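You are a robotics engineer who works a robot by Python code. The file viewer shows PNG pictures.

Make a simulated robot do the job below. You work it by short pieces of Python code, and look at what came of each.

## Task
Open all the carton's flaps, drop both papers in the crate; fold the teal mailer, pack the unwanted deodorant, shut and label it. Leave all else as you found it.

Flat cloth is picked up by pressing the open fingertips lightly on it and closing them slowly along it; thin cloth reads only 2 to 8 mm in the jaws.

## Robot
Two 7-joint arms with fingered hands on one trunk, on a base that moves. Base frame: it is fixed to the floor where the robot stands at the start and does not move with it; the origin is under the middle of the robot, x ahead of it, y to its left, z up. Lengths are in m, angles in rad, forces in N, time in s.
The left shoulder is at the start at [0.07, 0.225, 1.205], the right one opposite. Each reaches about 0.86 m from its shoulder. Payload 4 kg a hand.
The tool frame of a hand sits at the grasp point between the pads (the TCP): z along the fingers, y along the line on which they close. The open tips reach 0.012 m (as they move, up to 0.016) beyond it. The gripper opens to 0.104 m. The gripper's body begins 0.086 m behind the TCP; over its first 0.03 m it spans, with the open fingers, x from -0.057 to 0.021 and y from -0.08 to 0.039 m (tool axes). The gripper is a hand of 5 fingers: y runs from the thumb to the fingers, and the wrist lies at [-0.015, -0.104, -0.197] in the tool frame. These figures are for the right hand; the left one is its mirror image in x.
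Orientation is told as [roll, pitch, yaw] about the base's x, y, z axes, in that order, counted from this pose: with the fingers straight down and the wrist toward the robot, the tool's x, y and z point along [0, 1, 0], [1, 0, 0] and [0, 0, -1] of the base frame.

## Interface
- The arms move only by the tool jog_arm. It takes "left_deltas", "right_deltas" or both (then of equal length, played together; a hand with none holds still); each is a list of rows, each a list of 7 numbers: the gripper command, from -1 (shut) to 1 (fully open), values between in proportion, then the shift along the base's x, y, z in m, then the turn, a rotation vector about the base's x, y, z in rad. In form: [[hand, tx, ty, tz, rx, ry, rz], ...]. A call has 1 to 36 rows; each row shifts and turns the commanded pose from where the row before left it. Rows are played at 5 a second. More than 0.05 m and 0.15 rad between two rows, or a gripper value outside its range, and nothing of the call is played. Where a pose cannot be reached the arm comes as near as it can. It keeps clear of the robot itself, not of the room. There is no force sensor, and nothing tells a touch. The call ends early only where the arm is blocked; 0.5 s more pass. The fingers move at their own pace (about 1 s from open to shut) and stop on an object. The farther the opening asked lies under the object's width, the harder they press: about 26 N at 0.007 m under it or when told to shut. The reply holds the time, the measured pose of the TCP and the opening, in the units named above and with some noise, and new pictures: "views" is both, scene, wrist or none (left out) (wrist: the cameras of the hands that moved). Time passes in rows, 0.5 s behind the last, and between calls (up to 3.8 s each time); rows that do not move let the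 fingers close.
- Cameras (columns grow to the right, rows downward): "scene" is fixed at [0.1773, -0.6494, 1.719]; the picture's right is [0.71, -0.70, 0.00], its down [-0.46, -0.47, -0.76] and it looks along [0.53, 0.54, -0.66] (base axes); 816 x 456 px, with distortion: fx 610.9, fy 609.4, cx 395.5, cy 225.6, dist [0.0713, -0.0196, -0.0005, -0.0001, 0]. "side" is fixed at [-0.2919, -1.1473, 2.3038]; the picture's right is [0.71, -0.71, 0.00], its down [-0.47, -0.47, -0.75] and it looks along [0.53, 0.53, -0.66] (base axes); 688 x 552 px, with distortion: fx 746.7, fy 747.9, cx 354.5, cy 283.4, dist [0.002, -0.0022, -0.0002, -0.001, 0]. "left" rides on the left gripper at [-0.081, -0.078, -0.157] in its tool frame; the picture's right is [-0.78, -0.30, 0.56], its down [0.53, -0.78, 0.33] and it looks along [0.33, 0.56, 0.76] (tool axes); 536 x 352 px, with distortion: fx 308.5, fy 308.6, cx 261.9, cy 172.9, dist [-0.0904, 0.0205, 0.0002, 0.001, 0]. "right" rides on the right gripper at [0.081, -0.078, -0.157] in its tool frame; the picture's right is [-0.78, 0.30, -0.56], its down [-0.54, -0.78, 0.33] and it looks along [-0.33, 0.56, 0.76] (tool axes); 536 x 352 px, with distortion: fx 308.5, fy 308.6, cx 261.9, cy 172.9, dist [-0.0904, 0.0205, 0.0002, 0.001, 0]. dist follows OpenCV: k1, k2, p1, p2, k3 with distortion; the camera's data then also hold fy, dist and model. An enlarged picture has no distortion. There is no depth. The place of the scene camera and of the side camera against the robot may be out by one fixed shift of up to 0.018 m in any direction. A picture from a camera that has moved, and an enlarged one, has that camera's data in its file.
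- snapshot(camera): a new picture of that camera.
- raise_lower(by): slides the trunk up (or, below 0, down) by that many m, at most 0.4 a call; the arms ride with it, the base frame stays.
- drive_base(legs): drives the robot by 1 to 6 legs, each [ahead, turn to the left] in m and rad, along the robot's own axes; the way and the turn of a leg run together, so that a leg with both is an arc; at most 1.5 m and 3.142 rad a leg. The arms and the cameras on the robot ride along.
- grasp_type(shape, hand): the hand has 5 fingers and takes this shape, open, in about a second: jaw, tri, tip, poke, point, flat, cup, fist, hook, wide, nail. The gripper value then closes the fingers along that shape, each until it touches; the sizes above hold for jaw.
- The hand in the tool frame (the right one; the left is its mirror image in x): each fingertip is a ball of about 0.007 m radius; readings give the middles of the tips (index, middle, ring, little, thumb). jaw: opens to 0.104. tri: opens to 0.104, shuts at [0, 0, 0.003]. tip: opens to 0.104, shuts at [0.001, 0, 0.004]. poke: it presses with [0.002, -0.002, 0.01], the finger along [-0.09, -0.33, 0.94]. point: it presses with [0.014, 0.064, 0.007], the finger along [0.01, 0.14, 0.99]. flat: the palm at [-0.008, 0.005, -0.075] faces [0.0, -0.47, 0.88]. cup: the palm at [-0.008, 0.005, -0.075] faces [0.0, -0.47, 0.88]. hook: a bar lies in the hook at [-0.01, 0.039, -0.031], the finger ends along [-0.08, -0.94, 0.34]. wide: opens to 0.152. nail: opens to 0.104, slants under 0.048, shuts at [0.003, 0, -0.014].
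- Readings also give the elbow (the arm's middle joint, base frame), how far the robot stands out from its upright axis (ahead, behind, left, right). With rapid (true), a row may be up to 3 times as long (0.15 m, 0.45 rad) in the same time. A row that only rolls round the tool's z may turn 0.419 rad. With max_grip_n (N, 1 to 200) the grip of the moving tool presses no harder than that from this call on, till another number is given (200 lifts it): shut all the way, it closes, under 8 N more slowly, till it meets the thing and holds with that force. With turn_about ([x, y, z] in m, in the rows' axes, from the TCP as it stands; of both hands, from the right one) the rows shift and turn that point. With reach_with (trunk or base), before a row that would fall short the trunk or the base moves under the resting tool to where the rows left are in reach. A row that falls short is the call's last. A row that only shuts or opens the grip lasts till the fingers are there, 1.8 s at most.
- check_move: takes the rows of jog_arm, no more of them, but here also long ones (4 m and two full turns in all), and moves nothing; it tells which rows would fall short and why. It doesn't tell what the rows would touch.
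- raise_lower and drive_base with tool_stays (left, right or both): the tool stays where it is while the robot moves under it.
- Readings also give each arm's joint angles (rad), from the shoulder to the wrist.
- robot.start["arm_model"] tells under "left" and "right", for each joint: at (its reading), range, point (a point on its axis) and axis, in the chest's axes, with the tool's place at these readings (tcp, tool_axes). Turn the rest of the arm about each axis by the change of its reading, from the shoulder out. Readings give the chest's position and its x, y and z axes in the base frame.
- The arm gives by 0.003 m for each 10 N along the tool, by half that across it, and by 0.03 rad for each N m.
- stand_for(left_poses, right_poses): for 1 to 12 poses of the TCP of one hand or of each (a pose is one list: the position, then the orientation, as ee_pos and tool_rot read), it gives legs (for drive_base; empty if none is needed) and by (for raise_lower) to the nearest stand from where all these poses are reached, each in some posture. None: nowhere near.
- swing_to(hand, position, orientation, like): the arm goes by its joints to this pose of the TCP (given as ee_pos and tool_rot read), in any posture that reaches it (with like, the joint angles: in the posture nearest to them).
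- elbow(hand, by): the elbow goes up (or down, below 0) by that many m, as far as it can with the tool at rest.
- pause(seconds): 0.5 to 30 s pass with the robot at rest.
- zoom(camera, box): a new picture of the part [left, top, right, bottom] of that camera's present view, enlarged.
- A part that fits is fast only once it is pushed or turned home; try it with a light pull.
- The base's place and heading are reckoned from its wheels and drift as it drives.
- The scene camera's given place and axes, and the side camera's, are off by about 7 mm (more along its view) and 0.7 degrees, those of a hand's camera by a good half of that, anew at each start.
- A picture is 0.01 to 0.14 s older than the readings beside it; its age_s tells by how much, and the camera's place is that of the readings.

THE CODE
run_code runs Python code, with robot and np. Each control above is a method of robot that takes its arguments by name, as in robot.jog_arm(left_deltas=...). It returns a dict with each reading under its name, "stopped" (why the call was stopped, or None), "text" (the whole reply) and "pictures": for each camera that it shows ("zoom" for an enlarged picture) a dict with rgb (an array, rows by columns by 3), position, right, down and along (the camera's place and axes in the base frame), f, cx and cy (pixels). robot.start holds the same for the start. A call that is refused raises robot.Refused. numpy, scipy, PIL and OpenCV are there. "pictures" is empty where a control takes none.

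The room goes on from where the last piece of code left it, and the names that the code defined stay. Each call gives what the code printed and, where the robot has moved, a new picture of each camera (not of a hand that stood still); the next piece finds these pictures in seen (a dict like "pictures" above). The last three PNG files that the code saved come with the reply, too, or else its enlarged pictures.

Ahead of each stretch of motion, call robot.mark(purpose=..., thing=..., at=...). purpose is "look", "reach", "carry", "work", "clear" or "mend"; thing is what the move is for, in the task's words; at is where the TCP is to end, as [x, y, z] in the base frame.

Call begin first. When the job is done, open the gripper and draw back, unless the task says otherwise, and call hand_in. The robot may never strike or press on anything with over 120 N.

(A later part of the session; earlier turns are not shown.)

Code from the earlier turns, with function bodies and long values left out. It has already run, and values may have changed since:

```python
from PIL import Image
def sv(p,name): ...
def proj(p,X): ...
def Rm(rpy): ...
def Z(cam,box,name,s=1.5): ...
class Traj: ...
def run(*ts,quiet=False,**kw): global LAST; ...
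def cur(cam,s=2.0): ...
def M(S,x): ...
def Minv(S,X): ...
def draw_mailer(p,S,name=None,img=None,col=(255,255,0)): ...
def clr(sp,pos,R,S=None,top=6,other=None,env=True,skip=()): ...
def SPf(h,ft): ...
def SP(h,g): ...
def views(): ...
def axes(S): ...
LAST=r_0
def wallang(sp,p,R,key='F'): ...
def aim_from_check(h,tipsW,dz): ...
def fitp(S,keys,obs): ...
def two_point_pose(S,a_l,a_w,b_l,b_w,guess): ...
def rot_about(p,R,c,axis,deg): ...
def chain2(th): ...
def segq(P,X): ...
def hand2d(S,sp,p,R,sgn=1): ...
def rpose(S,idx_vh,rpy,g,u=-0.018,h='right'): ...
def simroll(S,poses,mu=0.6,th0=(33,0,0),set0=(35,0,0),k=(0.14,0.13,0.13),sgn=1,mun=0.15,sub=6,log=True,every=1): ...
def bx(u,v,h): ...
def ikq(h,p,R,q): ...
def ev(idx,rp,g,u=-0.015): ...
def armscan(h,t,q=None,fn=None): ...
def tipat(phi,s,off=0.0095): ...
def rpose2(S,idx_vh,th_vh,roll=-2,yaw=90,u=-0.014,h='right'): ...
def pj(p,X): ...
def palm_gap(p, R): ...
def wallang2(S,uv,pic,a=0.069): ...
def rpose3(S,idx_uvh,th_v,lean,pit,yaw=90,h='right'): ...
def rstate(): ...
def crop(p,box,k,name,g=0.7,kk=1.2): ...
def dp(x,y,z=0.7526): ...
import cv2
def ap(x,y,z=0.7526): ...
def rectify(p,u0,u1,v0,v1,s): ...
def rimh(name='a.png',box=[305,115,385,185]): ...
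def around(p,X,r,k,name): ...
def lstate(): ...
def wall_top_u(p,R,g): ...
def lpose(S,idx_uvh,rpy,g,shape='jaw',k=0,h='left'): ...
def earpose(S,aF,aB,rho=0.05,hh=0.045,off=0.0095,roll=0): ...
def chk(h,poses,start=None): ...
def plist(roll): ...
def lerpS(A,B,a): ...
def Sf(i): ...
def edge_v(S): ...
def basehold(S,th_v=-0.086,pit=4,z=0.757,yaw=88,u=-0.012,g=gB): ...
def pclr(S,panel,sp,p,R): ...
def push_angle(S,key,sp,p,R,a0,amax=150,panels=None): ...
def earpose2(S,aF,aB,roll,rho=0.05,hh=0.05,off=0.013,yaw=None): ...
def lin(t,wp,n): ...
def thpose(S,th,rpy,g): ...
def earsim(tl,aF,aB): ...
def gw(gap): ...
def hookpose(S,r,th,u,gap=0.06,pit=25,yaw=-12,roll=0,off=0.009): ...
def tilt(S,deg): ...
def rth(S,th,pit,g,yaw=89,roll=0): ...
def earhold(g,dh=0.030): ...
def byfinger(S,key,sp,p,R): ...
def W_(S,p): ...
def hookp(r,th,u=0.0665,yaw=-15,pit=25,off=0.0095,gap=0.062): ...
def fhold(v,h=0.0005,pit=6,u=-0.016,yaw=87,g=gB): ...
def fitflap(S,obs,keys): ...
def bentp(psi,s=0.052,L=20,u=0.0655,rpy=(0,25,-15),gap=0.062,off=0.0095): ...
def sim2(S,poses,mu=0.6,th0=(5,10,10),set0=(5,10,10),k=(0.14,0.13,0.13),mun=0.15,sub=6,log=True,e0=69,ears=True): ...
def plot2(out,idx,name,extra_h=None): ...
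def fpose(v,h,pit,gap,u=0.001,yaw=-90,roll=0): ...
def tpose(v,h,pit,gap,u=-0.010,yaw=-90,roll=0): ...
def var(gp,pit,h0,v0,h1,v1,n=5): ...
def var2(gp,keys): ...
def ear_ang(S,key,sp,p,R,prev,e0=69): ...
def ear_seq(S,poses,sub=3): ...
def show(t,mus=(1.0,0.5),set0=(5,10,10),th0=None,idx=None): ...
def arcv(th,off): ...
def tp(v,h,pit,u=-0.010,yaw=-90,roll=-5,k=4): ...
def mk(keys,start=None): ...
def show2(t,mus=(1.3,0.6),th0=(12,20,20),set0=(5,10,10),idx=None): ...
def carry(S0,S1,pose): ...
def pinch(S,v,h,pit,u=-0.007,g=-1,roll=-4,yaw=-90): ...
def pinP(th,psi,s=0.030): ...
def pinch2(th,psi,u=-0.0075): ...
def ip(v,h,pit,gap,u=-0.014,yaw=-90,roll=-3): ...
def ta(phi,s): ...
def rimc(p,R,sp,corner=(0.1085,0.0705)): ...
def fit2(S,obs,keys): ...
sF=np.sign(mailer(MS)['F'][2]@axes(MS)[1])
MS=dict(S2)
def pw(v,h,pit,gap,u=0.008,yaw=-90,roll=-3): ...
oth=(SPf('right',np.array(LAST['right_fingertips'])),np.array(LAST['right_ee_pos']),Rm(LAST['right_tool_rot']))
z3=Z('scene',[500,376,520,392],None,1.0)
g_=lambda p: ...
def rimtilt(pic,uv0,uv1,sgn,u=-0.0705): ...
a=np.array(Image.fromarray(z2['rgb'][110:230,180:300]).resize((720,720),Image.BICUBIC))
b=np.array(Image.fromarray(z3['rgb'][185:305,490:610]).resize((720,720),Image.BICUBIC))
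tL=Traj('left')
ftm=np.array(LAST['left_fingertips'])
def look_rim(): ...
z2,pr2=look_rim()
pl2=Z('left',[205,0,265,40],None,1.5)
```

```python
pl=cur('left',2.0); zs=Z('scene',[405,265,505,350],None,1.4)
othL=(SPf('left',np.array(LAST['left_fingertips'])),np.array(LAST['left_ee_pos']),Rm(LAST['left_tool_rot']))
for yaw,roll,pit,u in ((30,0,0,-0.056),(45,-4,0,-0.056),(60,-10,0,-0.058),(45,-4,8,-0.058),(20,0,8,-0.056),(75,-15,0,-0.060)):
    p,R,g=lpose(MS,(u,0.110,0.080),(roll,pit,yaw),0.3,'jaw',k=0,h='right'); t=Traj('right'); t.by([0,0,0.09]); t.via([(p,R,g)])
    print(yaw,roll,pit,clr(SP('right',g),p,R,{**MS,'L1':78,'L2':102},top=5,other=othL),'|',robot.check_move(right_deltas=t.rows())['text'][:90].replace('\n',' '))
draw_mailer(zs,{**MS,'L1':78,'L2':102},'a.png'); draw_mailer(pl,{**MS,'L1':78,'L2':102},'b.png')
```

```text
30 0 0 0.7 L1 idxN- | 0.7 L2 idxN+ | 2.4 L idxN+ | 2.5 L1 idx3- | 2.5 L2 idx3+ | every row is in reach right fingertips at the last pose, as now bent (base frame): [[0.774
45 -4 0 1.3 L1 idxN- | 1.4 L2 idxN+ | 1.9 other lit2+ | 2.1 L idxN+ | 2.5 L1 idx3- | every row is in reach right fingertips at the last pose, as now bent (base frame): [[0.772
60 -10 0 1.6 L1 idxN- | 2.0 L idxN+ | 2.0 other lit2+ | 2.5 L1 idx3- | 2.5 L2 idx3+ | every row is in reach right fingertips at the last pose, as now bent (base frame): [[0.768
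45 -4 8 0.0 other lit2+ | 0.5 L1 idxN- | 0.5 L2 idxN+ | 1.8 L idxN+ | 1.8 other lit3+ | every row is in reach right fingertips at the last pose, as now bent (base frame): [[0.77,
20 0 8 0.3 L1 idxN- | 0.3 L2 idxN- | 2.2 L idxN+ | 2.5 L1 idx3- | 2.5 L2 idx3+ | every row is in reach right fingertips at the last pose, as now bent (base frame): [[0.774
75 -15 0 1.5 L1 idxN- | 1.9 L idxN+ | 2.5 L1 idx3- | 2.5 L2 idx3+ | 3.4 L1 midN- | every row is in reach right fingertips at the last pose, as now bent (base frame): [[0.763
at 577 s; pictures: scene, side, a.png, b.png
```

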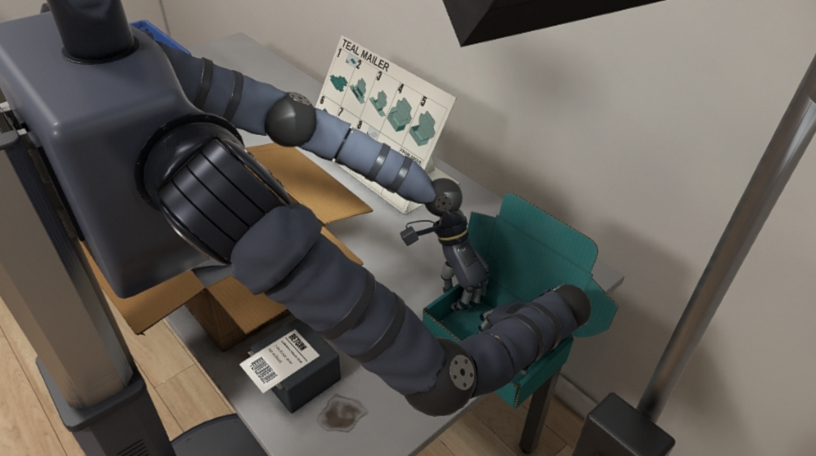

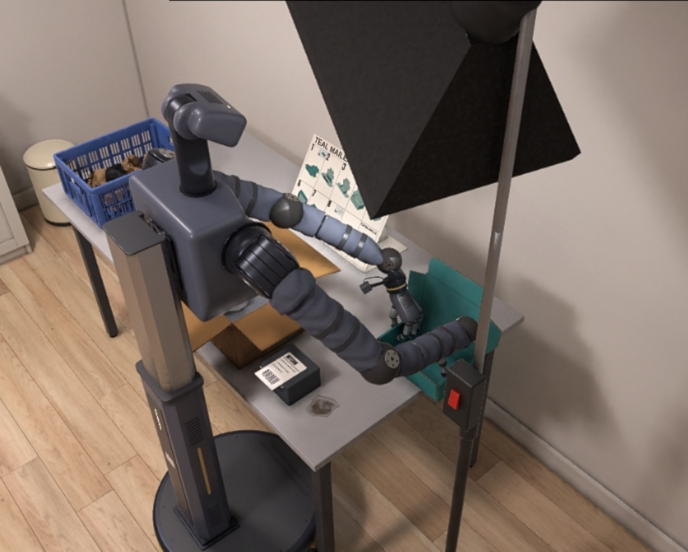

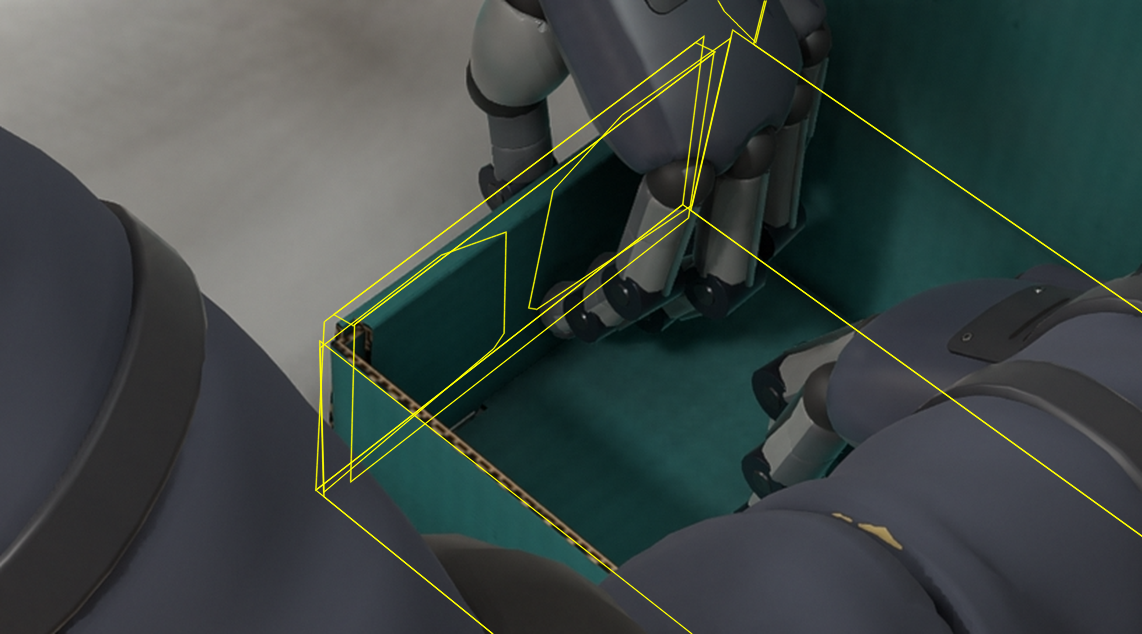

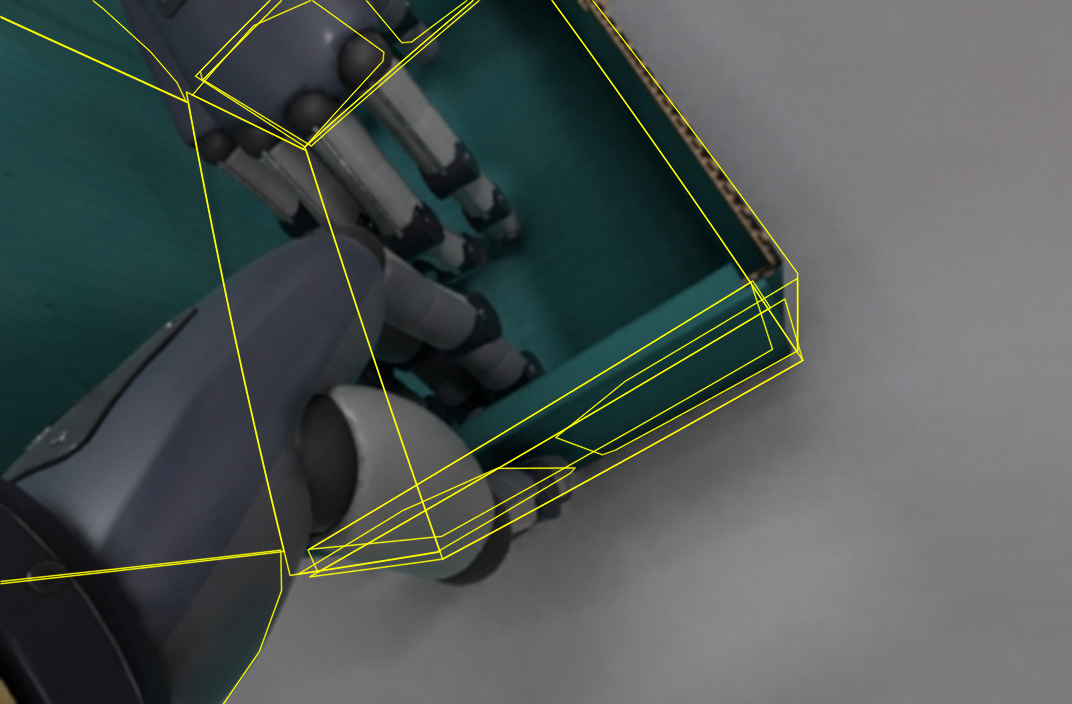

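```python
zb=Z('scene',[370,180,640,420],None,1.3); sv(zb,'c.png')
obs=[(pl,(791,354),'L',0,0.074),(pl,(765,281),'L',0.068,0.074),(pl,(779,264),'F',0.068,0.1125*sF),(zs,(339,327),'L',0.068,0.074),(zs,(335,345),'F',0.068,0.1125*sF),(pl,(732,266),'L2',0,0.070),(zs,(368,329),'L2',0,0.070)]
MS.update(L1=78,L2=102); S2=fit2(MS,obs,['cx','cy','F']); draw_mailer(zb,S2,'c.png'); MS=dict(S2); lstate(); rstate()
def rp(u,v,h,yaw=28,pit=0,roll=0,g=0.3): return lpose(MS,(u,v,h),(roll,pit,yaw),g,'jaw',k=0,h='right')
tR=Traj('right'); tR.via([rp(-0.014,0.016,0.045,yaw=82,pit=4,g=0.6),rp(-0.028,0.026,0.094,yaw=66,pit=0,g=0.4),rp(-0.050,0.075,0.104,yaw=40),rp(-0.057,0.1105,0.098),rp(-0.057,0.1105,0.086)],v=0.035,w=0.13,smooth=0.012)
print(len(tR)); 
for p,R,g in zip(tR.p,tR.R,tR.g): print(clr(SP('right',g),p,R,MS,top=2,other=othL,skip=('base','table')))
print(armscan('right',tR)[0]); print(robot.check_move(right_deltas=tR.rows())['text'][:60])
```

```text
{'cx': 0.8233, 'cy': -0.2553, 'F': 85.9681} [-0. -3.  3.  5. -1. -2.  1.  1.  2.  1.  2.  4.  2.  2.]
L tcp [0.0086 0.115  0.0314] defl [ 0.9 -0.4  4.5] gap 0.0108
[[0.0011, 0.1045, 0.0263], [0.0189, 0.1032, 0.0262], [0.0358, 0.1025, 0.0286], [0.0515, 0.1013, 0.0402], [0.0072, 0.123, 0.0323]]
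tcp [-0.0092 -0.032   0.0174] defl [-0.5 -0.8  7.8] gap 0.0879
[[-0.0099, 0.0202, 0.0105], [0.007, 0.0201, 0.0092], [0.0238, 0.0167, 0.0129], [0.0392, 0.0167, 0.0298], [-0.0148, -0.0839, 0.0177]]
11
14.3 R2 thN- | 16.9 R2 th3-
14.9 R2 thN- | 17.4 R2 th3-
17.8 R2 thN- | 20.1 R2 th3-
24.2 other mid1+ | 24.9 other mid2+
24.3 F thN+ | 24.5 F th3+
19.4 other mid2+ | 21.2 other mid3+
12.8 other mid2+ | 14.6 other mid3+
10.8 other mid2+ | 12.3 other ring2+
11.0 other ring2+ | 12.6 other ring3+
9.6 other ring2+ | 11.3 other ring3+
12.3 other ring2+ | 14.1 other ring3+
6.7 L1 idxN- | 6.7 L2 idxN+
[135, 127, 112, 102, 95, 96, 102, 111, 125, 146, 173, 179]
every row is in reach
right fingertips at the last pose, as
at 577 s; pictures: scene, side, c.png
```

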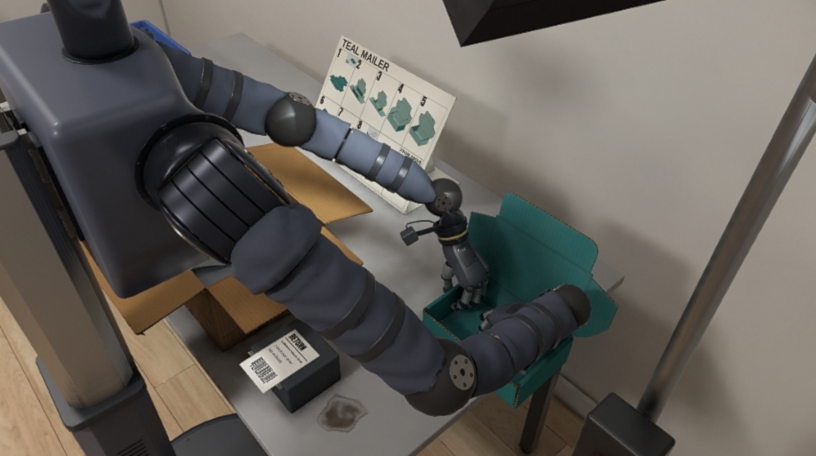

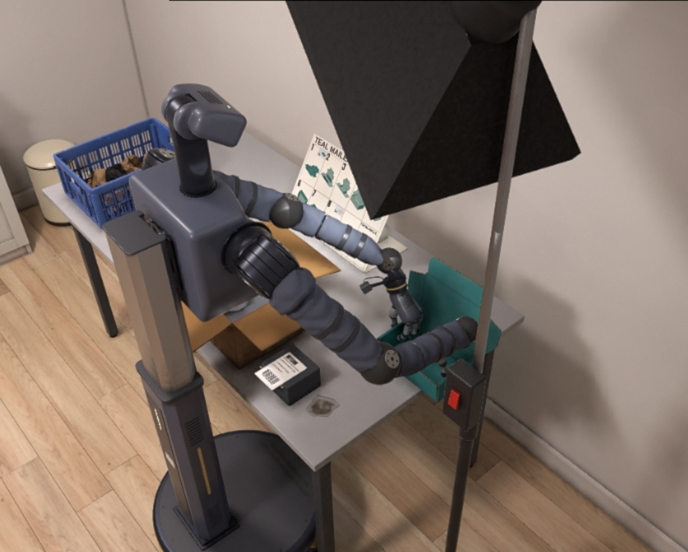

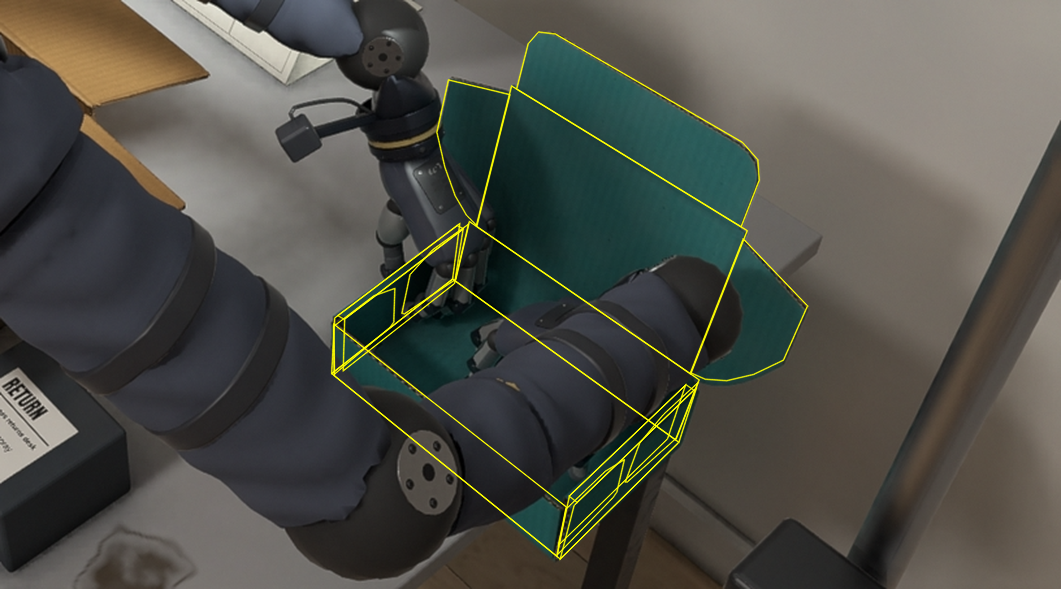

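```python
tR=Traj('right'); tR.via([rp(-0.014,0.014,0.045,yaw=82,pit=4,g=0.6),rp(-0.032,0.020,0.096,yaw=64,pit=0,g=0.4),rp(-0.060,0.070,0.105,yaw=38),rp(-0.059,0.1105,0.098,yaw=26),rp(-0.058,0.1105,0.086,yaw=26)],v=0.035,w=0.13,smooth=0.012)
print([clr(SP('right',g),p,R,MS,top=1,other=othL,skip=('base','table')) for p,R,g in zip(tR.p,tR.R,tR.g)][3:])
robot.mark(purpose='reach',thing='top of the teal mailer left wall',at=[float(x) for x in tR.p[-1]])
run(tR); rstate(); lstate()
pl=cur('left',2.0); sv(pl,'a.png'); pr=cur('right',2.0); sv(pr,'b.png'); zs=Z('side',[370,310,460,390],'c.png',1.4)
```

```text
['23.4 R1 thN+', '21.1 F thN+', '22.4 F th3+', '22.4 other mid2+', '20.8 other mid2+', '21.6 other ring2+', '17.2 other ring2+', '15.7 other ring2+', '6.7 L1 idxN-']
TEXT: ["right joints allow a turn about the tool's z of: [1.396, -2.793]"]
t 579.7 stopped None chest [0.3454, 0.0579, 1.3015] base [0.3462, 0.0576, -0.084]
  right jaw pos [0.7291, -0.1673, 0.8412] rpy [ 0.3 -0.1 26.2] gap 0.069 err mm [-2.   1.   0.6] deg [0.3 0.1 0.1]
    q [-0.124, 0.658, -0.382, 2.056, 0.524, -0.99, 0.044] elbow [0.364, -0.3653, 1.0378]
tcp [-0.094   0.0882  0.0899] defl [-2.   1.   0.6] gap 0.069
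[[-0.0602, 0.1117, 0.0863], [-0.0522, 0.0962, 0.0858], [-0.0448, 0.0804, 0.0887], [-0.0366, 0.069, 0.1019], [-0.1322, 0.0692, 0.0871]]
L tcp [0.0102 0.113  0.0319] defl [ 2.5 -2.4  5. ] gap 0.0106
[[0.0032, 0.1017, 0.0271], [0.0211, 0.1009, 0.026], [0.0374, 0.1004, 0.029], [0.0532, 0.0996, 0.0411], [0.0106, 0.1201, 0.0326]]
at 580 s; pictures: scene, right, side, a.png, b.png, c.png
```

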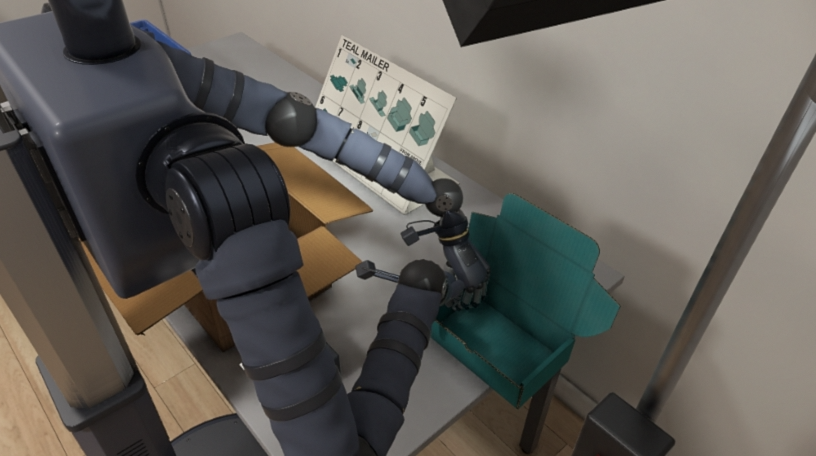

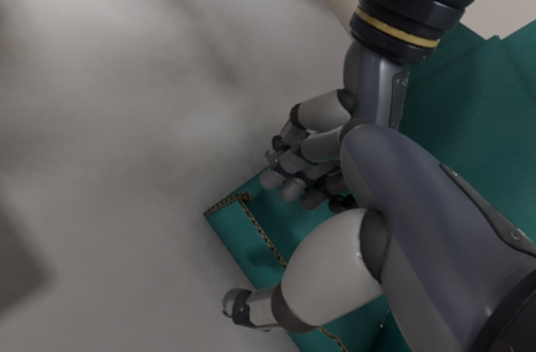

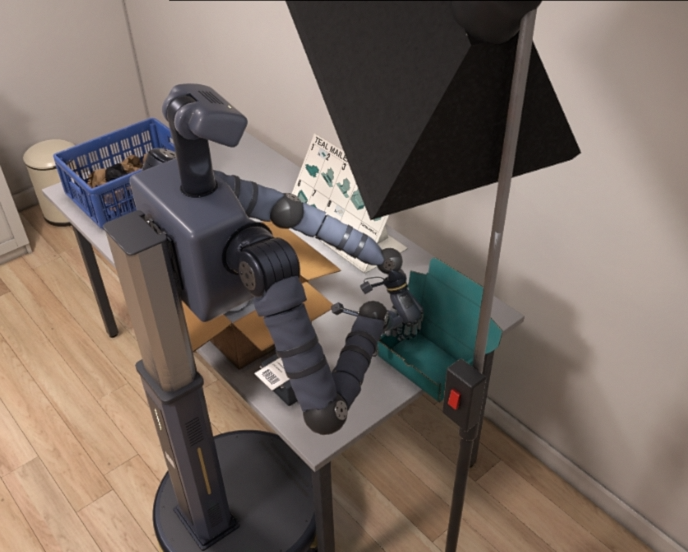

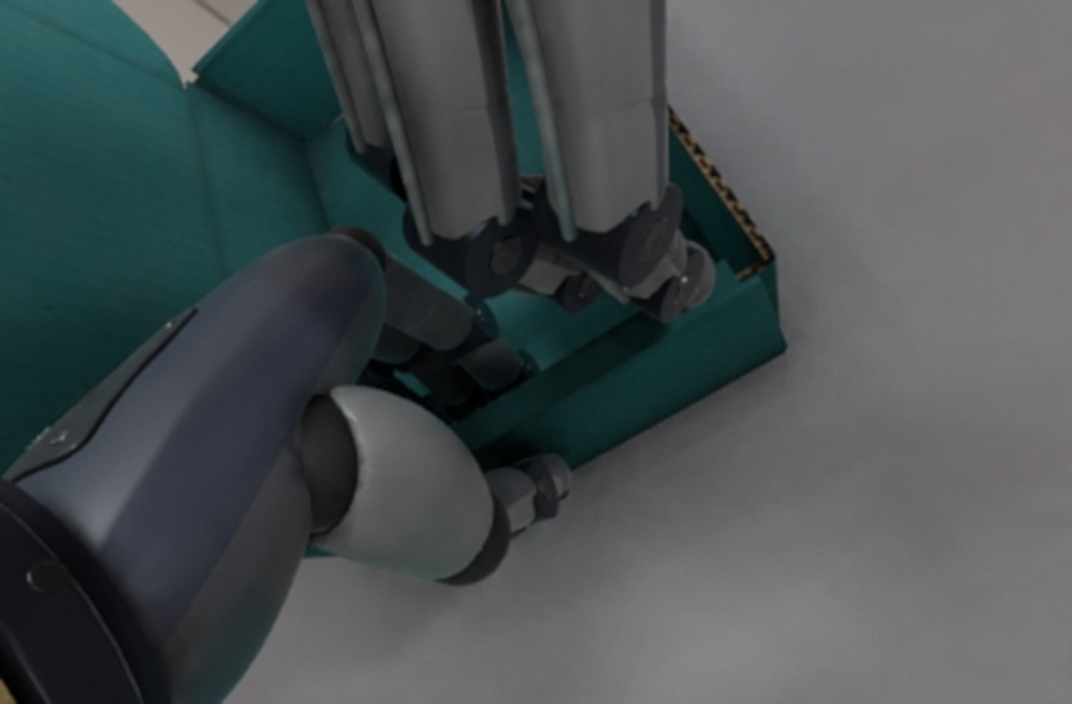

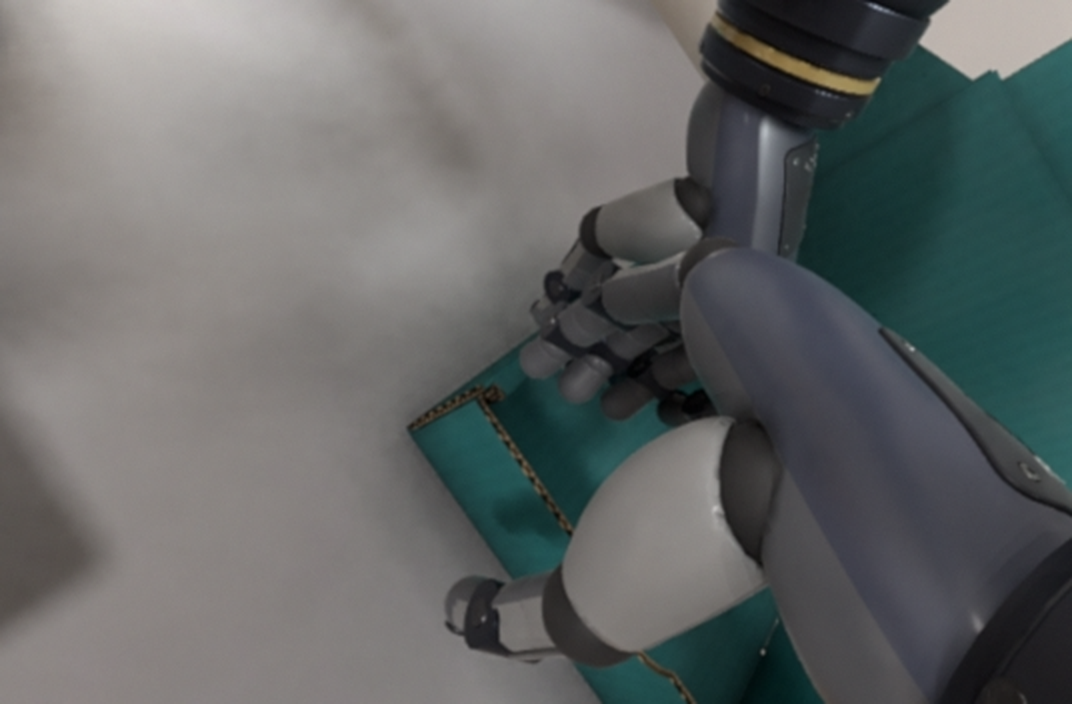

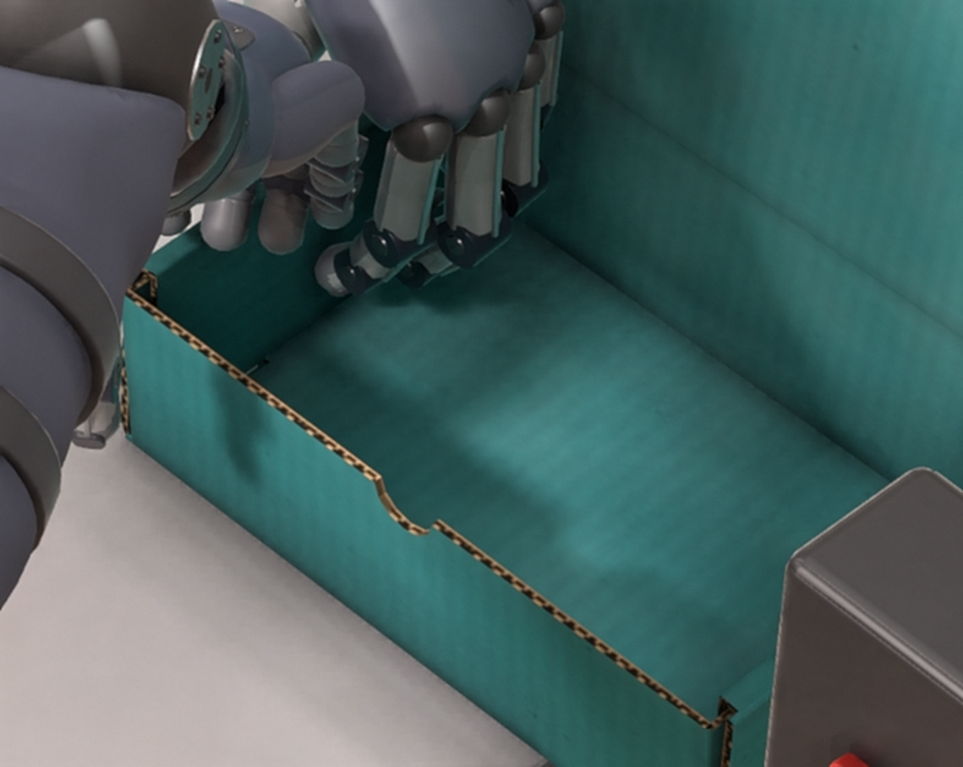

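```python
zr=Z('right',[195,150,315,230],'a.png',2.0); zl=Z('left',[300,105,410,180],'b.png',2.0)
c,r,n=SPf('right',np.array(LAST['right_fingertips'])); pR_=np.array(LAST['right_ee_pos']); RR_=Rm(LAST['right_tool_rot'])
print(np.round([Minv(MS,pR_+RR_@x) for x in c[n=='idxN']],4).tolist(), r[n=='idxN'])
obs=[(pl,(787,347),'L',0,0.074),(pl,(759,277),'L',0.068,0.074),(pl,(773,259),'F',0.068,0.1125*sF),(pl,(727,262),'L2',0,0.070)]
fit2(MS,obs,['cx','cy']); 
im=draw_mailer(zr,MS); 
for x in c[n=='idxN']: cv2.circle(im,tuple(np.array(proj(zr,pR_+RR_@x)).ravel()[:2].astype(int)),4,(255,0,0),1)
Image.fromarray(im).save('c.png')
```

```text
[[-0.0539, 0.1111, 0.0787], [-0.0552, 0.1138, 0.0787], [-0.0565, 0.1165, 0.0787]] [0.0011 0.0011 0.0011]
{'cx': 0.8249, 'cy': -0.2592} [-2. -1.  2.  2. -2. -3.  1.  2.]
at 580 s; pictures: a.png, b.png, c.png
```

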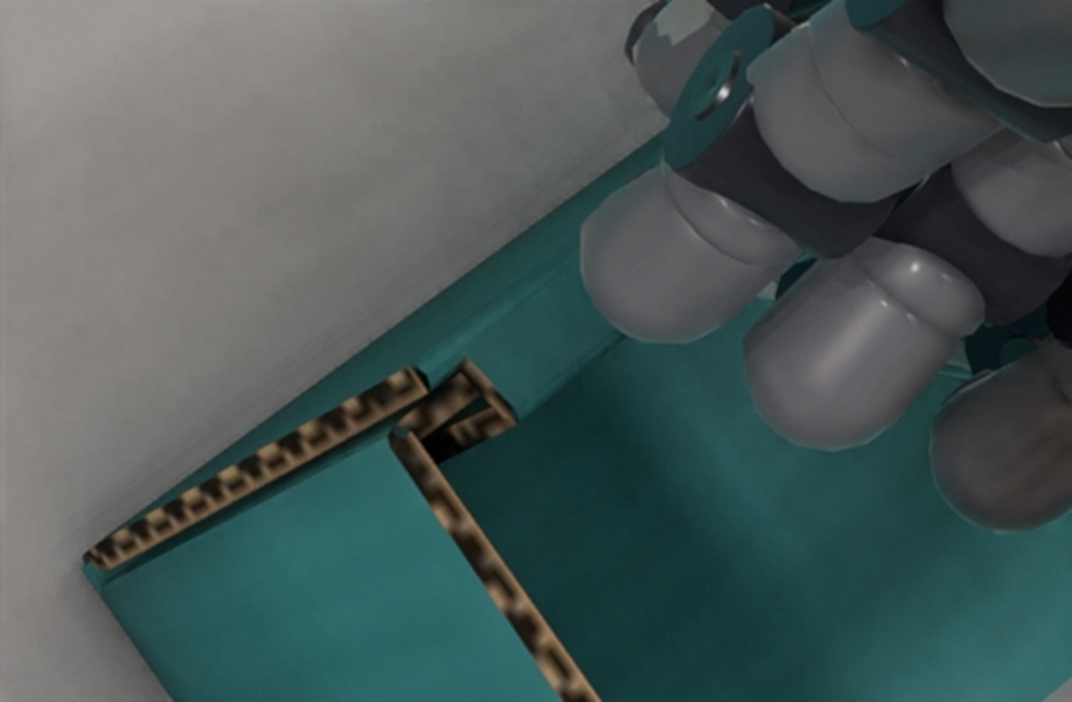

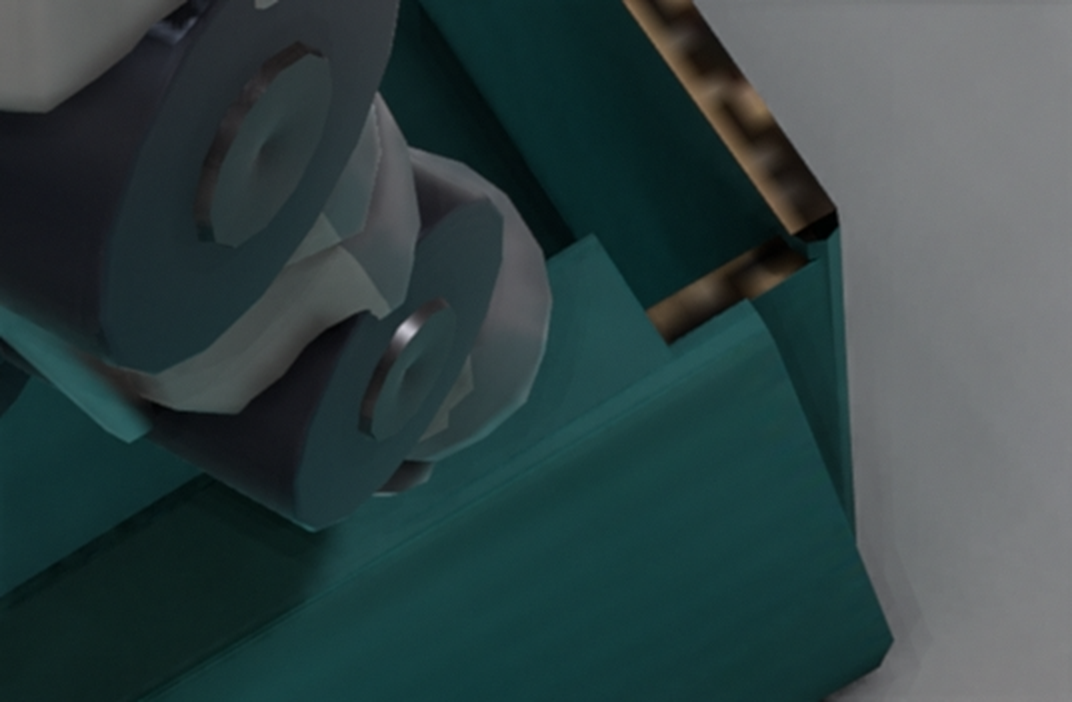

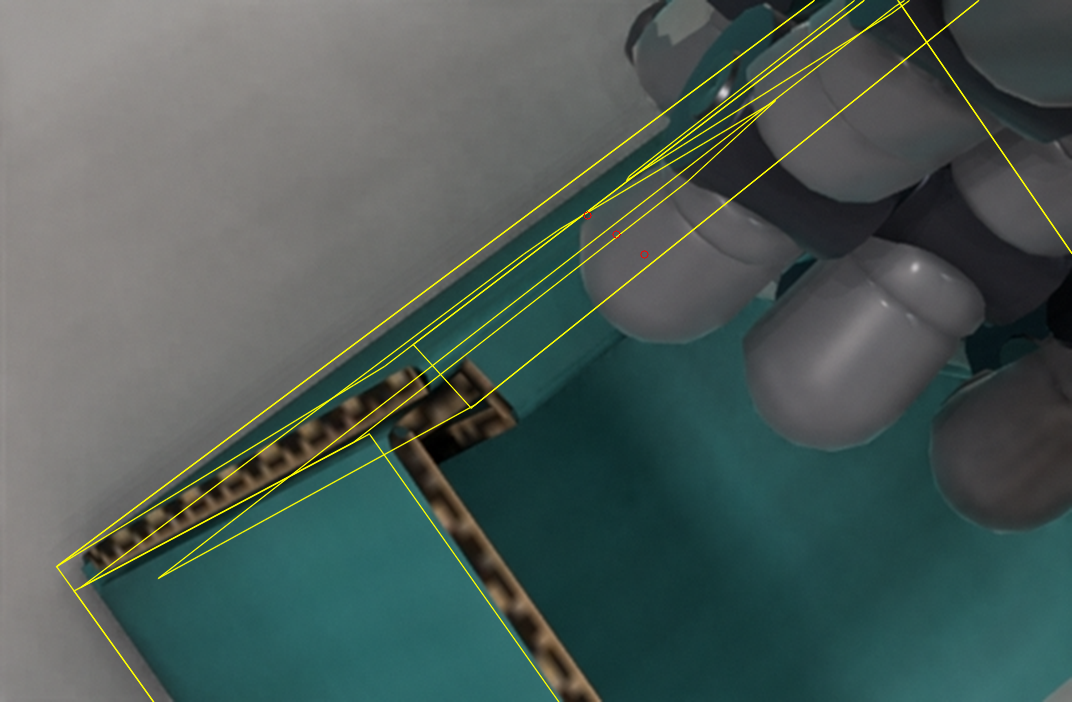

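```python
z0=Z('right',[225,175,275,210],None,1.5)
tR=Traj('right'); lin(tR,rp(-0.055,0.1052,0.0815,yaw=26),1); lin(tR,rp(-0.055,0.1050,0.0690,yaw=26),3); tR.hold(1)
robot.mark(purpose='work',thing='teal mailer left tabs into their slots',at=[float(x) for x in tR.p[-1]])
run(tR); rstate(); lstate()
zr=Z('right',[205,160,305,225],'a.png',2.0); zl=Z('left',[300,105,410,180],'b.png',2.0); zs=Z('side',[375,328,405,356],'c.png',1.4)
```

```text
TEXT: ["right joints allow a turn about the tool's z of: [1.396, -2.793]"]
t 580.8 stopped None chest [0.3424, 0.0586, 1.3026] base [0.3462, 0.0576, -0.084]
  right jaw pos [0.7349, -0.1723, 0.8323] rpy [ 0.3 -1.3 26.3] gap 0.0686 err mm [0.8 1.5 8.7] deg [ 0.8 -1.1  0.2]
    q [-0.131, 0.663, -0.38, 2.012, 0.543, -0.923, 0.016] elbow [0.3631, -0.3699, 1.0388]
tcp [-0.0882  0.0832  0.081 ] defl [0.8 1.5 8.7] gap 0.0686
[[-0.0555, 0.1065, 0.0777], [-0.0463, 0.0913, 0.0778], [-0.0389, 0.0754, 0.0807], [-0.031, 0.064, 0.094], [-0.1263, 0.0642, 0.0772]]
L tcp [0.0101 0.1133 0.0318] defl [ 2.4 -2.1  4.9] gap 0.0105
[[0.0031, 0.102, 0.027], [0.021, 0.1012, 0.026], [0.0373, 0.1007, 0.0291], [0.0536, 0.1007, 0.0401], [0.0104, 0.1204, 0.0325]]
at 581 s; pictures: scene, right, side, a.png, b.png, c.png
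```

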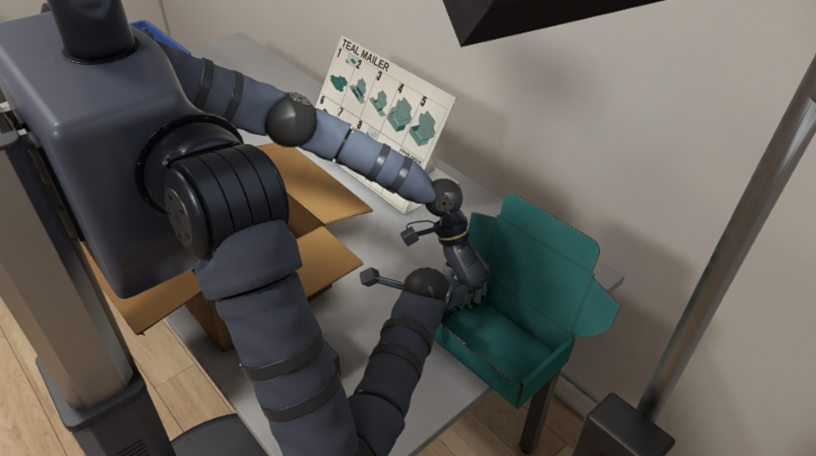

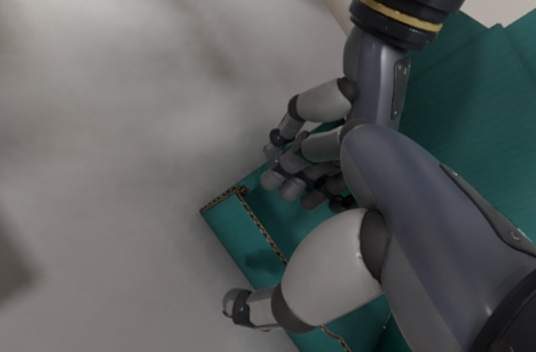

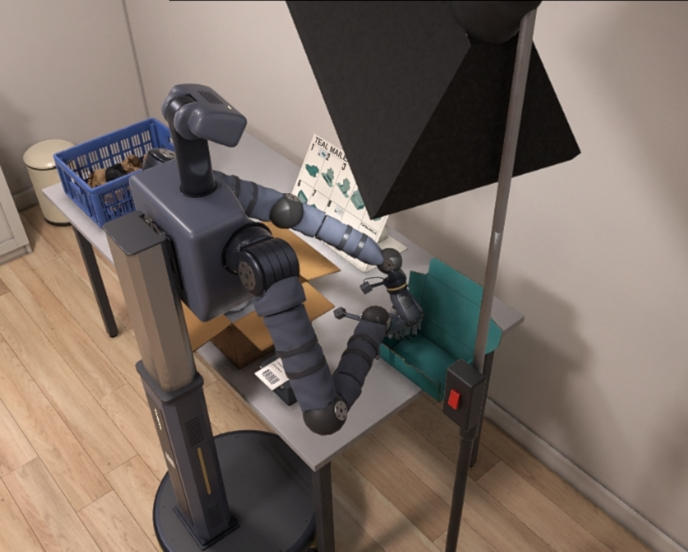

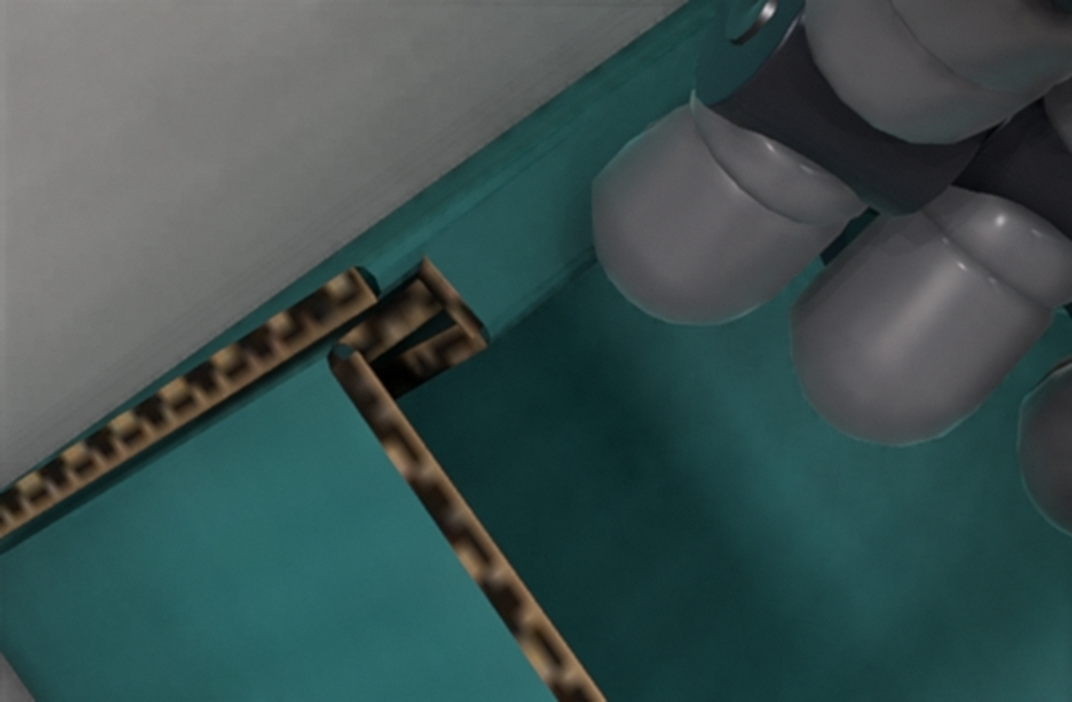

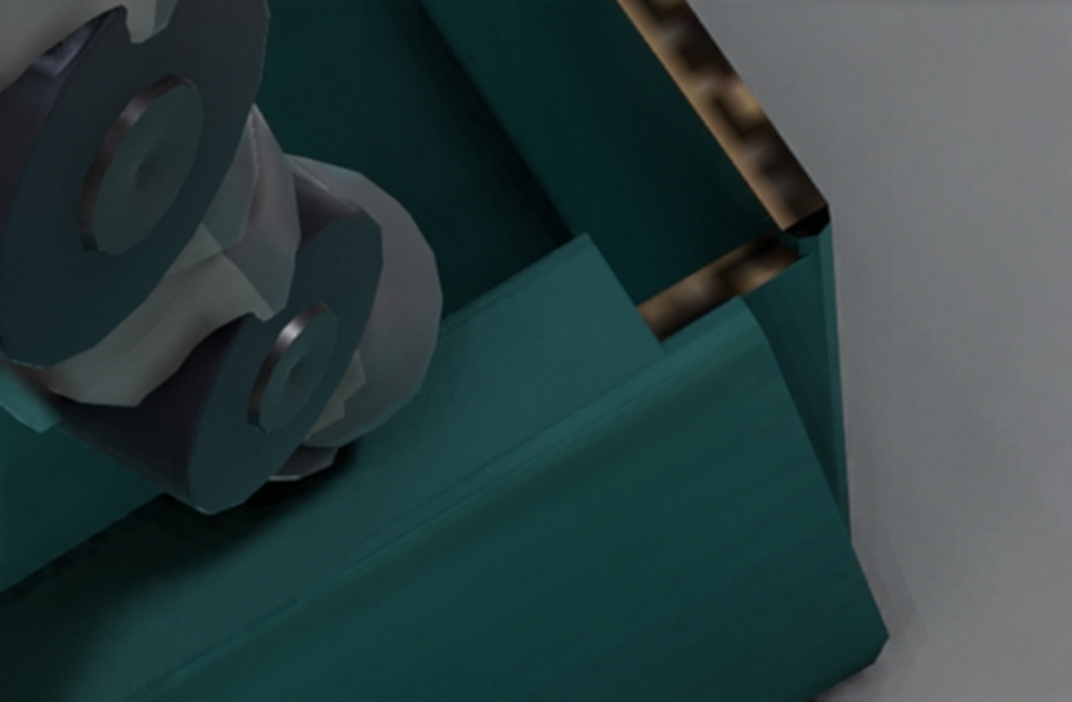

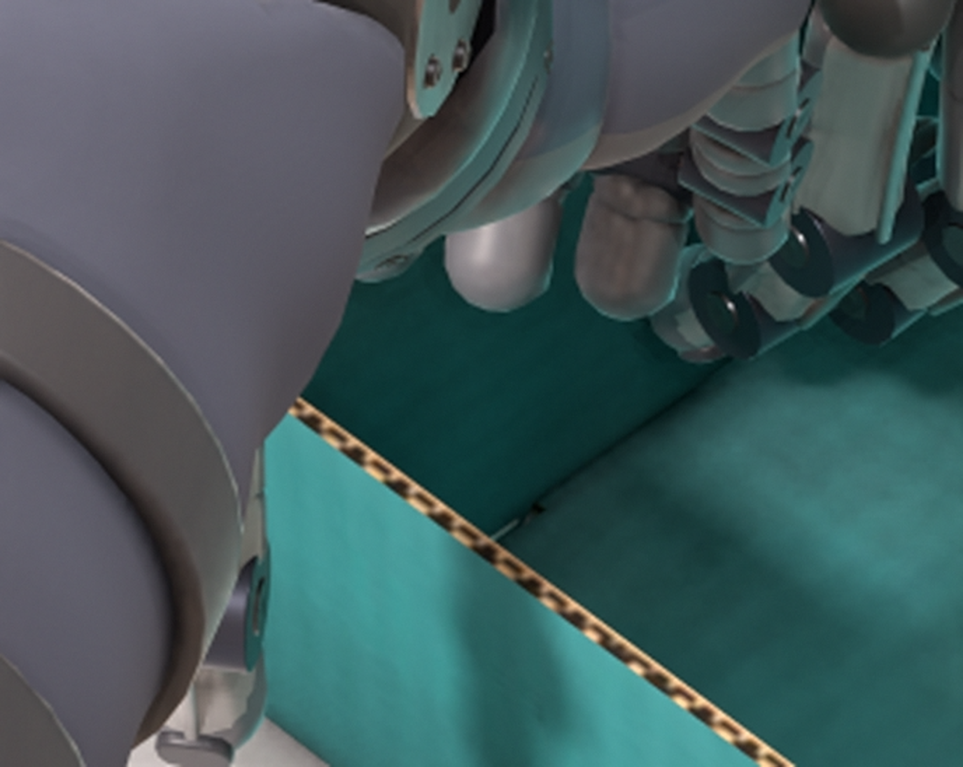

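```python
z1=Z('right',[228,178,258,202],None,1.5)
print(rimtilt(zr,(426,257),(487,337),1))
Image.fromarray(np.hstack([g_(z0),g_(z1)])).save('a.png')
```

```text
(array([6.31, 0.36]), 3.3)
at 581 s; pictures: a.png
```

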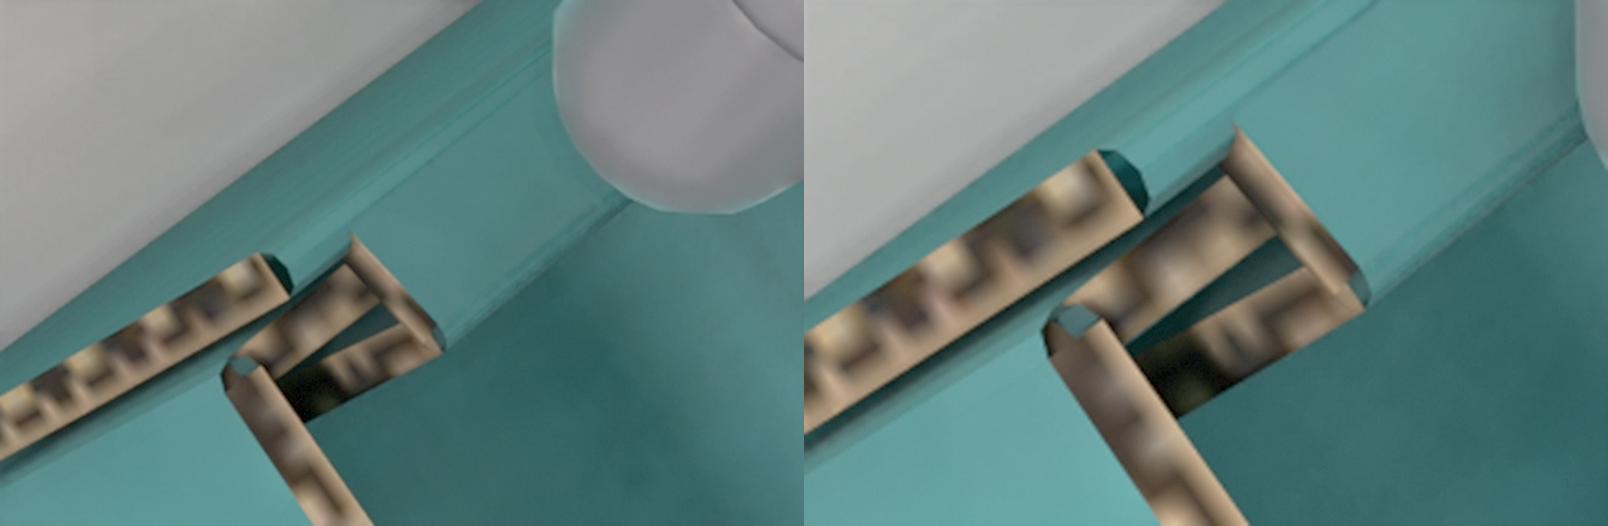

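```python
print(rimtilt(z0,(353,233),(436,323),1), rimtilt(z1,(1237-804,124),(1358-804,268),1))
zt=Z('side',[384,340,400,353],None,1.2); Image.fromarray(g_(zt)).save('a.png')
```

```text
(array([5.62, 1.29]), 13.0) (array([5.83, 0.79]), 7.7)
at 581 s; pictures: a.png
```

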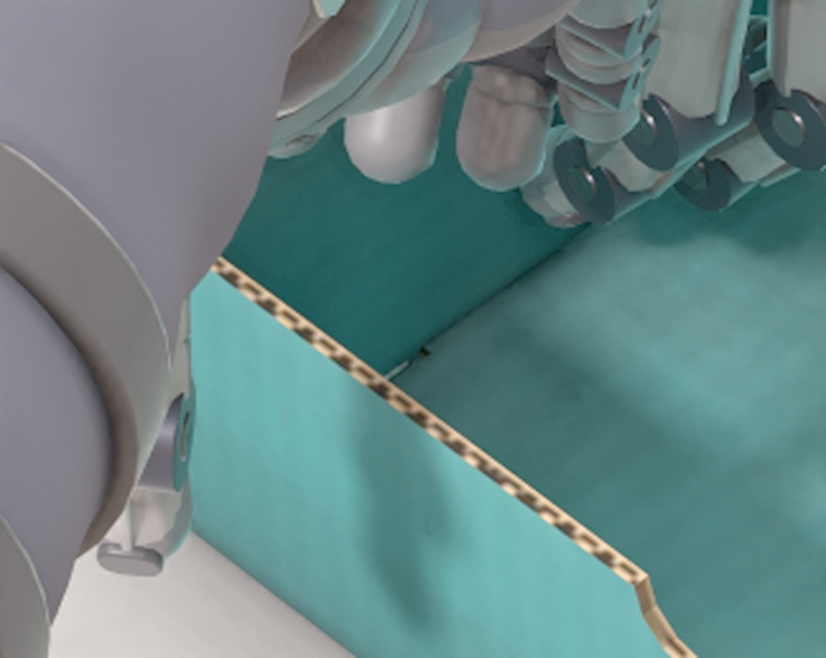

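```python
tL=Traj('left'); tL.hold(2); run(tL,max_grip_n=10,quiet=True)
z1=Z('right',[228,178,258,202],None,1.5)
tR=Traj('right'); lin(tR,rp(-0.055,0.1045,0.0655,yaw=26),2); tR.hold(1); run(tR); rstate(); lstate()
z2=Z('right',[228,178,258,202],None,1.5)
Image.fromarray(np.hstack([g_(z1),g_(z2)])).save('a.png'); zl=Z('left',[300,105,410,180],'b.png',2.0)
```

```text
TEXT: ["left joints allow a turn about the tool's z of: [0.0, -0.175]"]
TEXT: ["right joints allow a turn about the tool's z of: [1.396, -2.793]"]
t 582.8 stopped None chest [0.3419, 0.0586, 1.3024] base [0.3462, 0.0576, -0.084]
  right jaw pos [0.7343, -0.1729, 0.8323] rpy [ 0.6 -2.1 26.5] gap 0.0686 err mm [ 0.2  1.4 12.2] deg [ 1.4 -1.6  0.4]
    q [-0.138, 0.667, -0.377, 2.007, 0.55, -0.901, 0.009] elbow [0.3623, -0.3705, 1.0357]
tcp [-0.0888  0.0826  0.081 ] defl [ 0.2  1.4 12.2] gap 0.0686
[[-0.0561, 0.106, 0.0783], [-0.0469, 0.0909, 0.0783], [-0.0395, 0.075, 0.0811], [-0.0317, 0.0635, 0.0943], [-0.1268, 0.0635, 0.0767]]
L tcp [0.0097 0.1135 0.0316] defl [ 2.  -1.9  4.7] gap 0.0112
[[0.0034, 0.1012, 0.0259], [0.0206, 0.1009, 0.0249], [0.0366, 0.0999, 0.0276], [0.0532, 0.101, 0.0398], [0.0099, 0.1213, 0.0321]]
at 583 s; pictures: scene, side, a.png, b.png
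```

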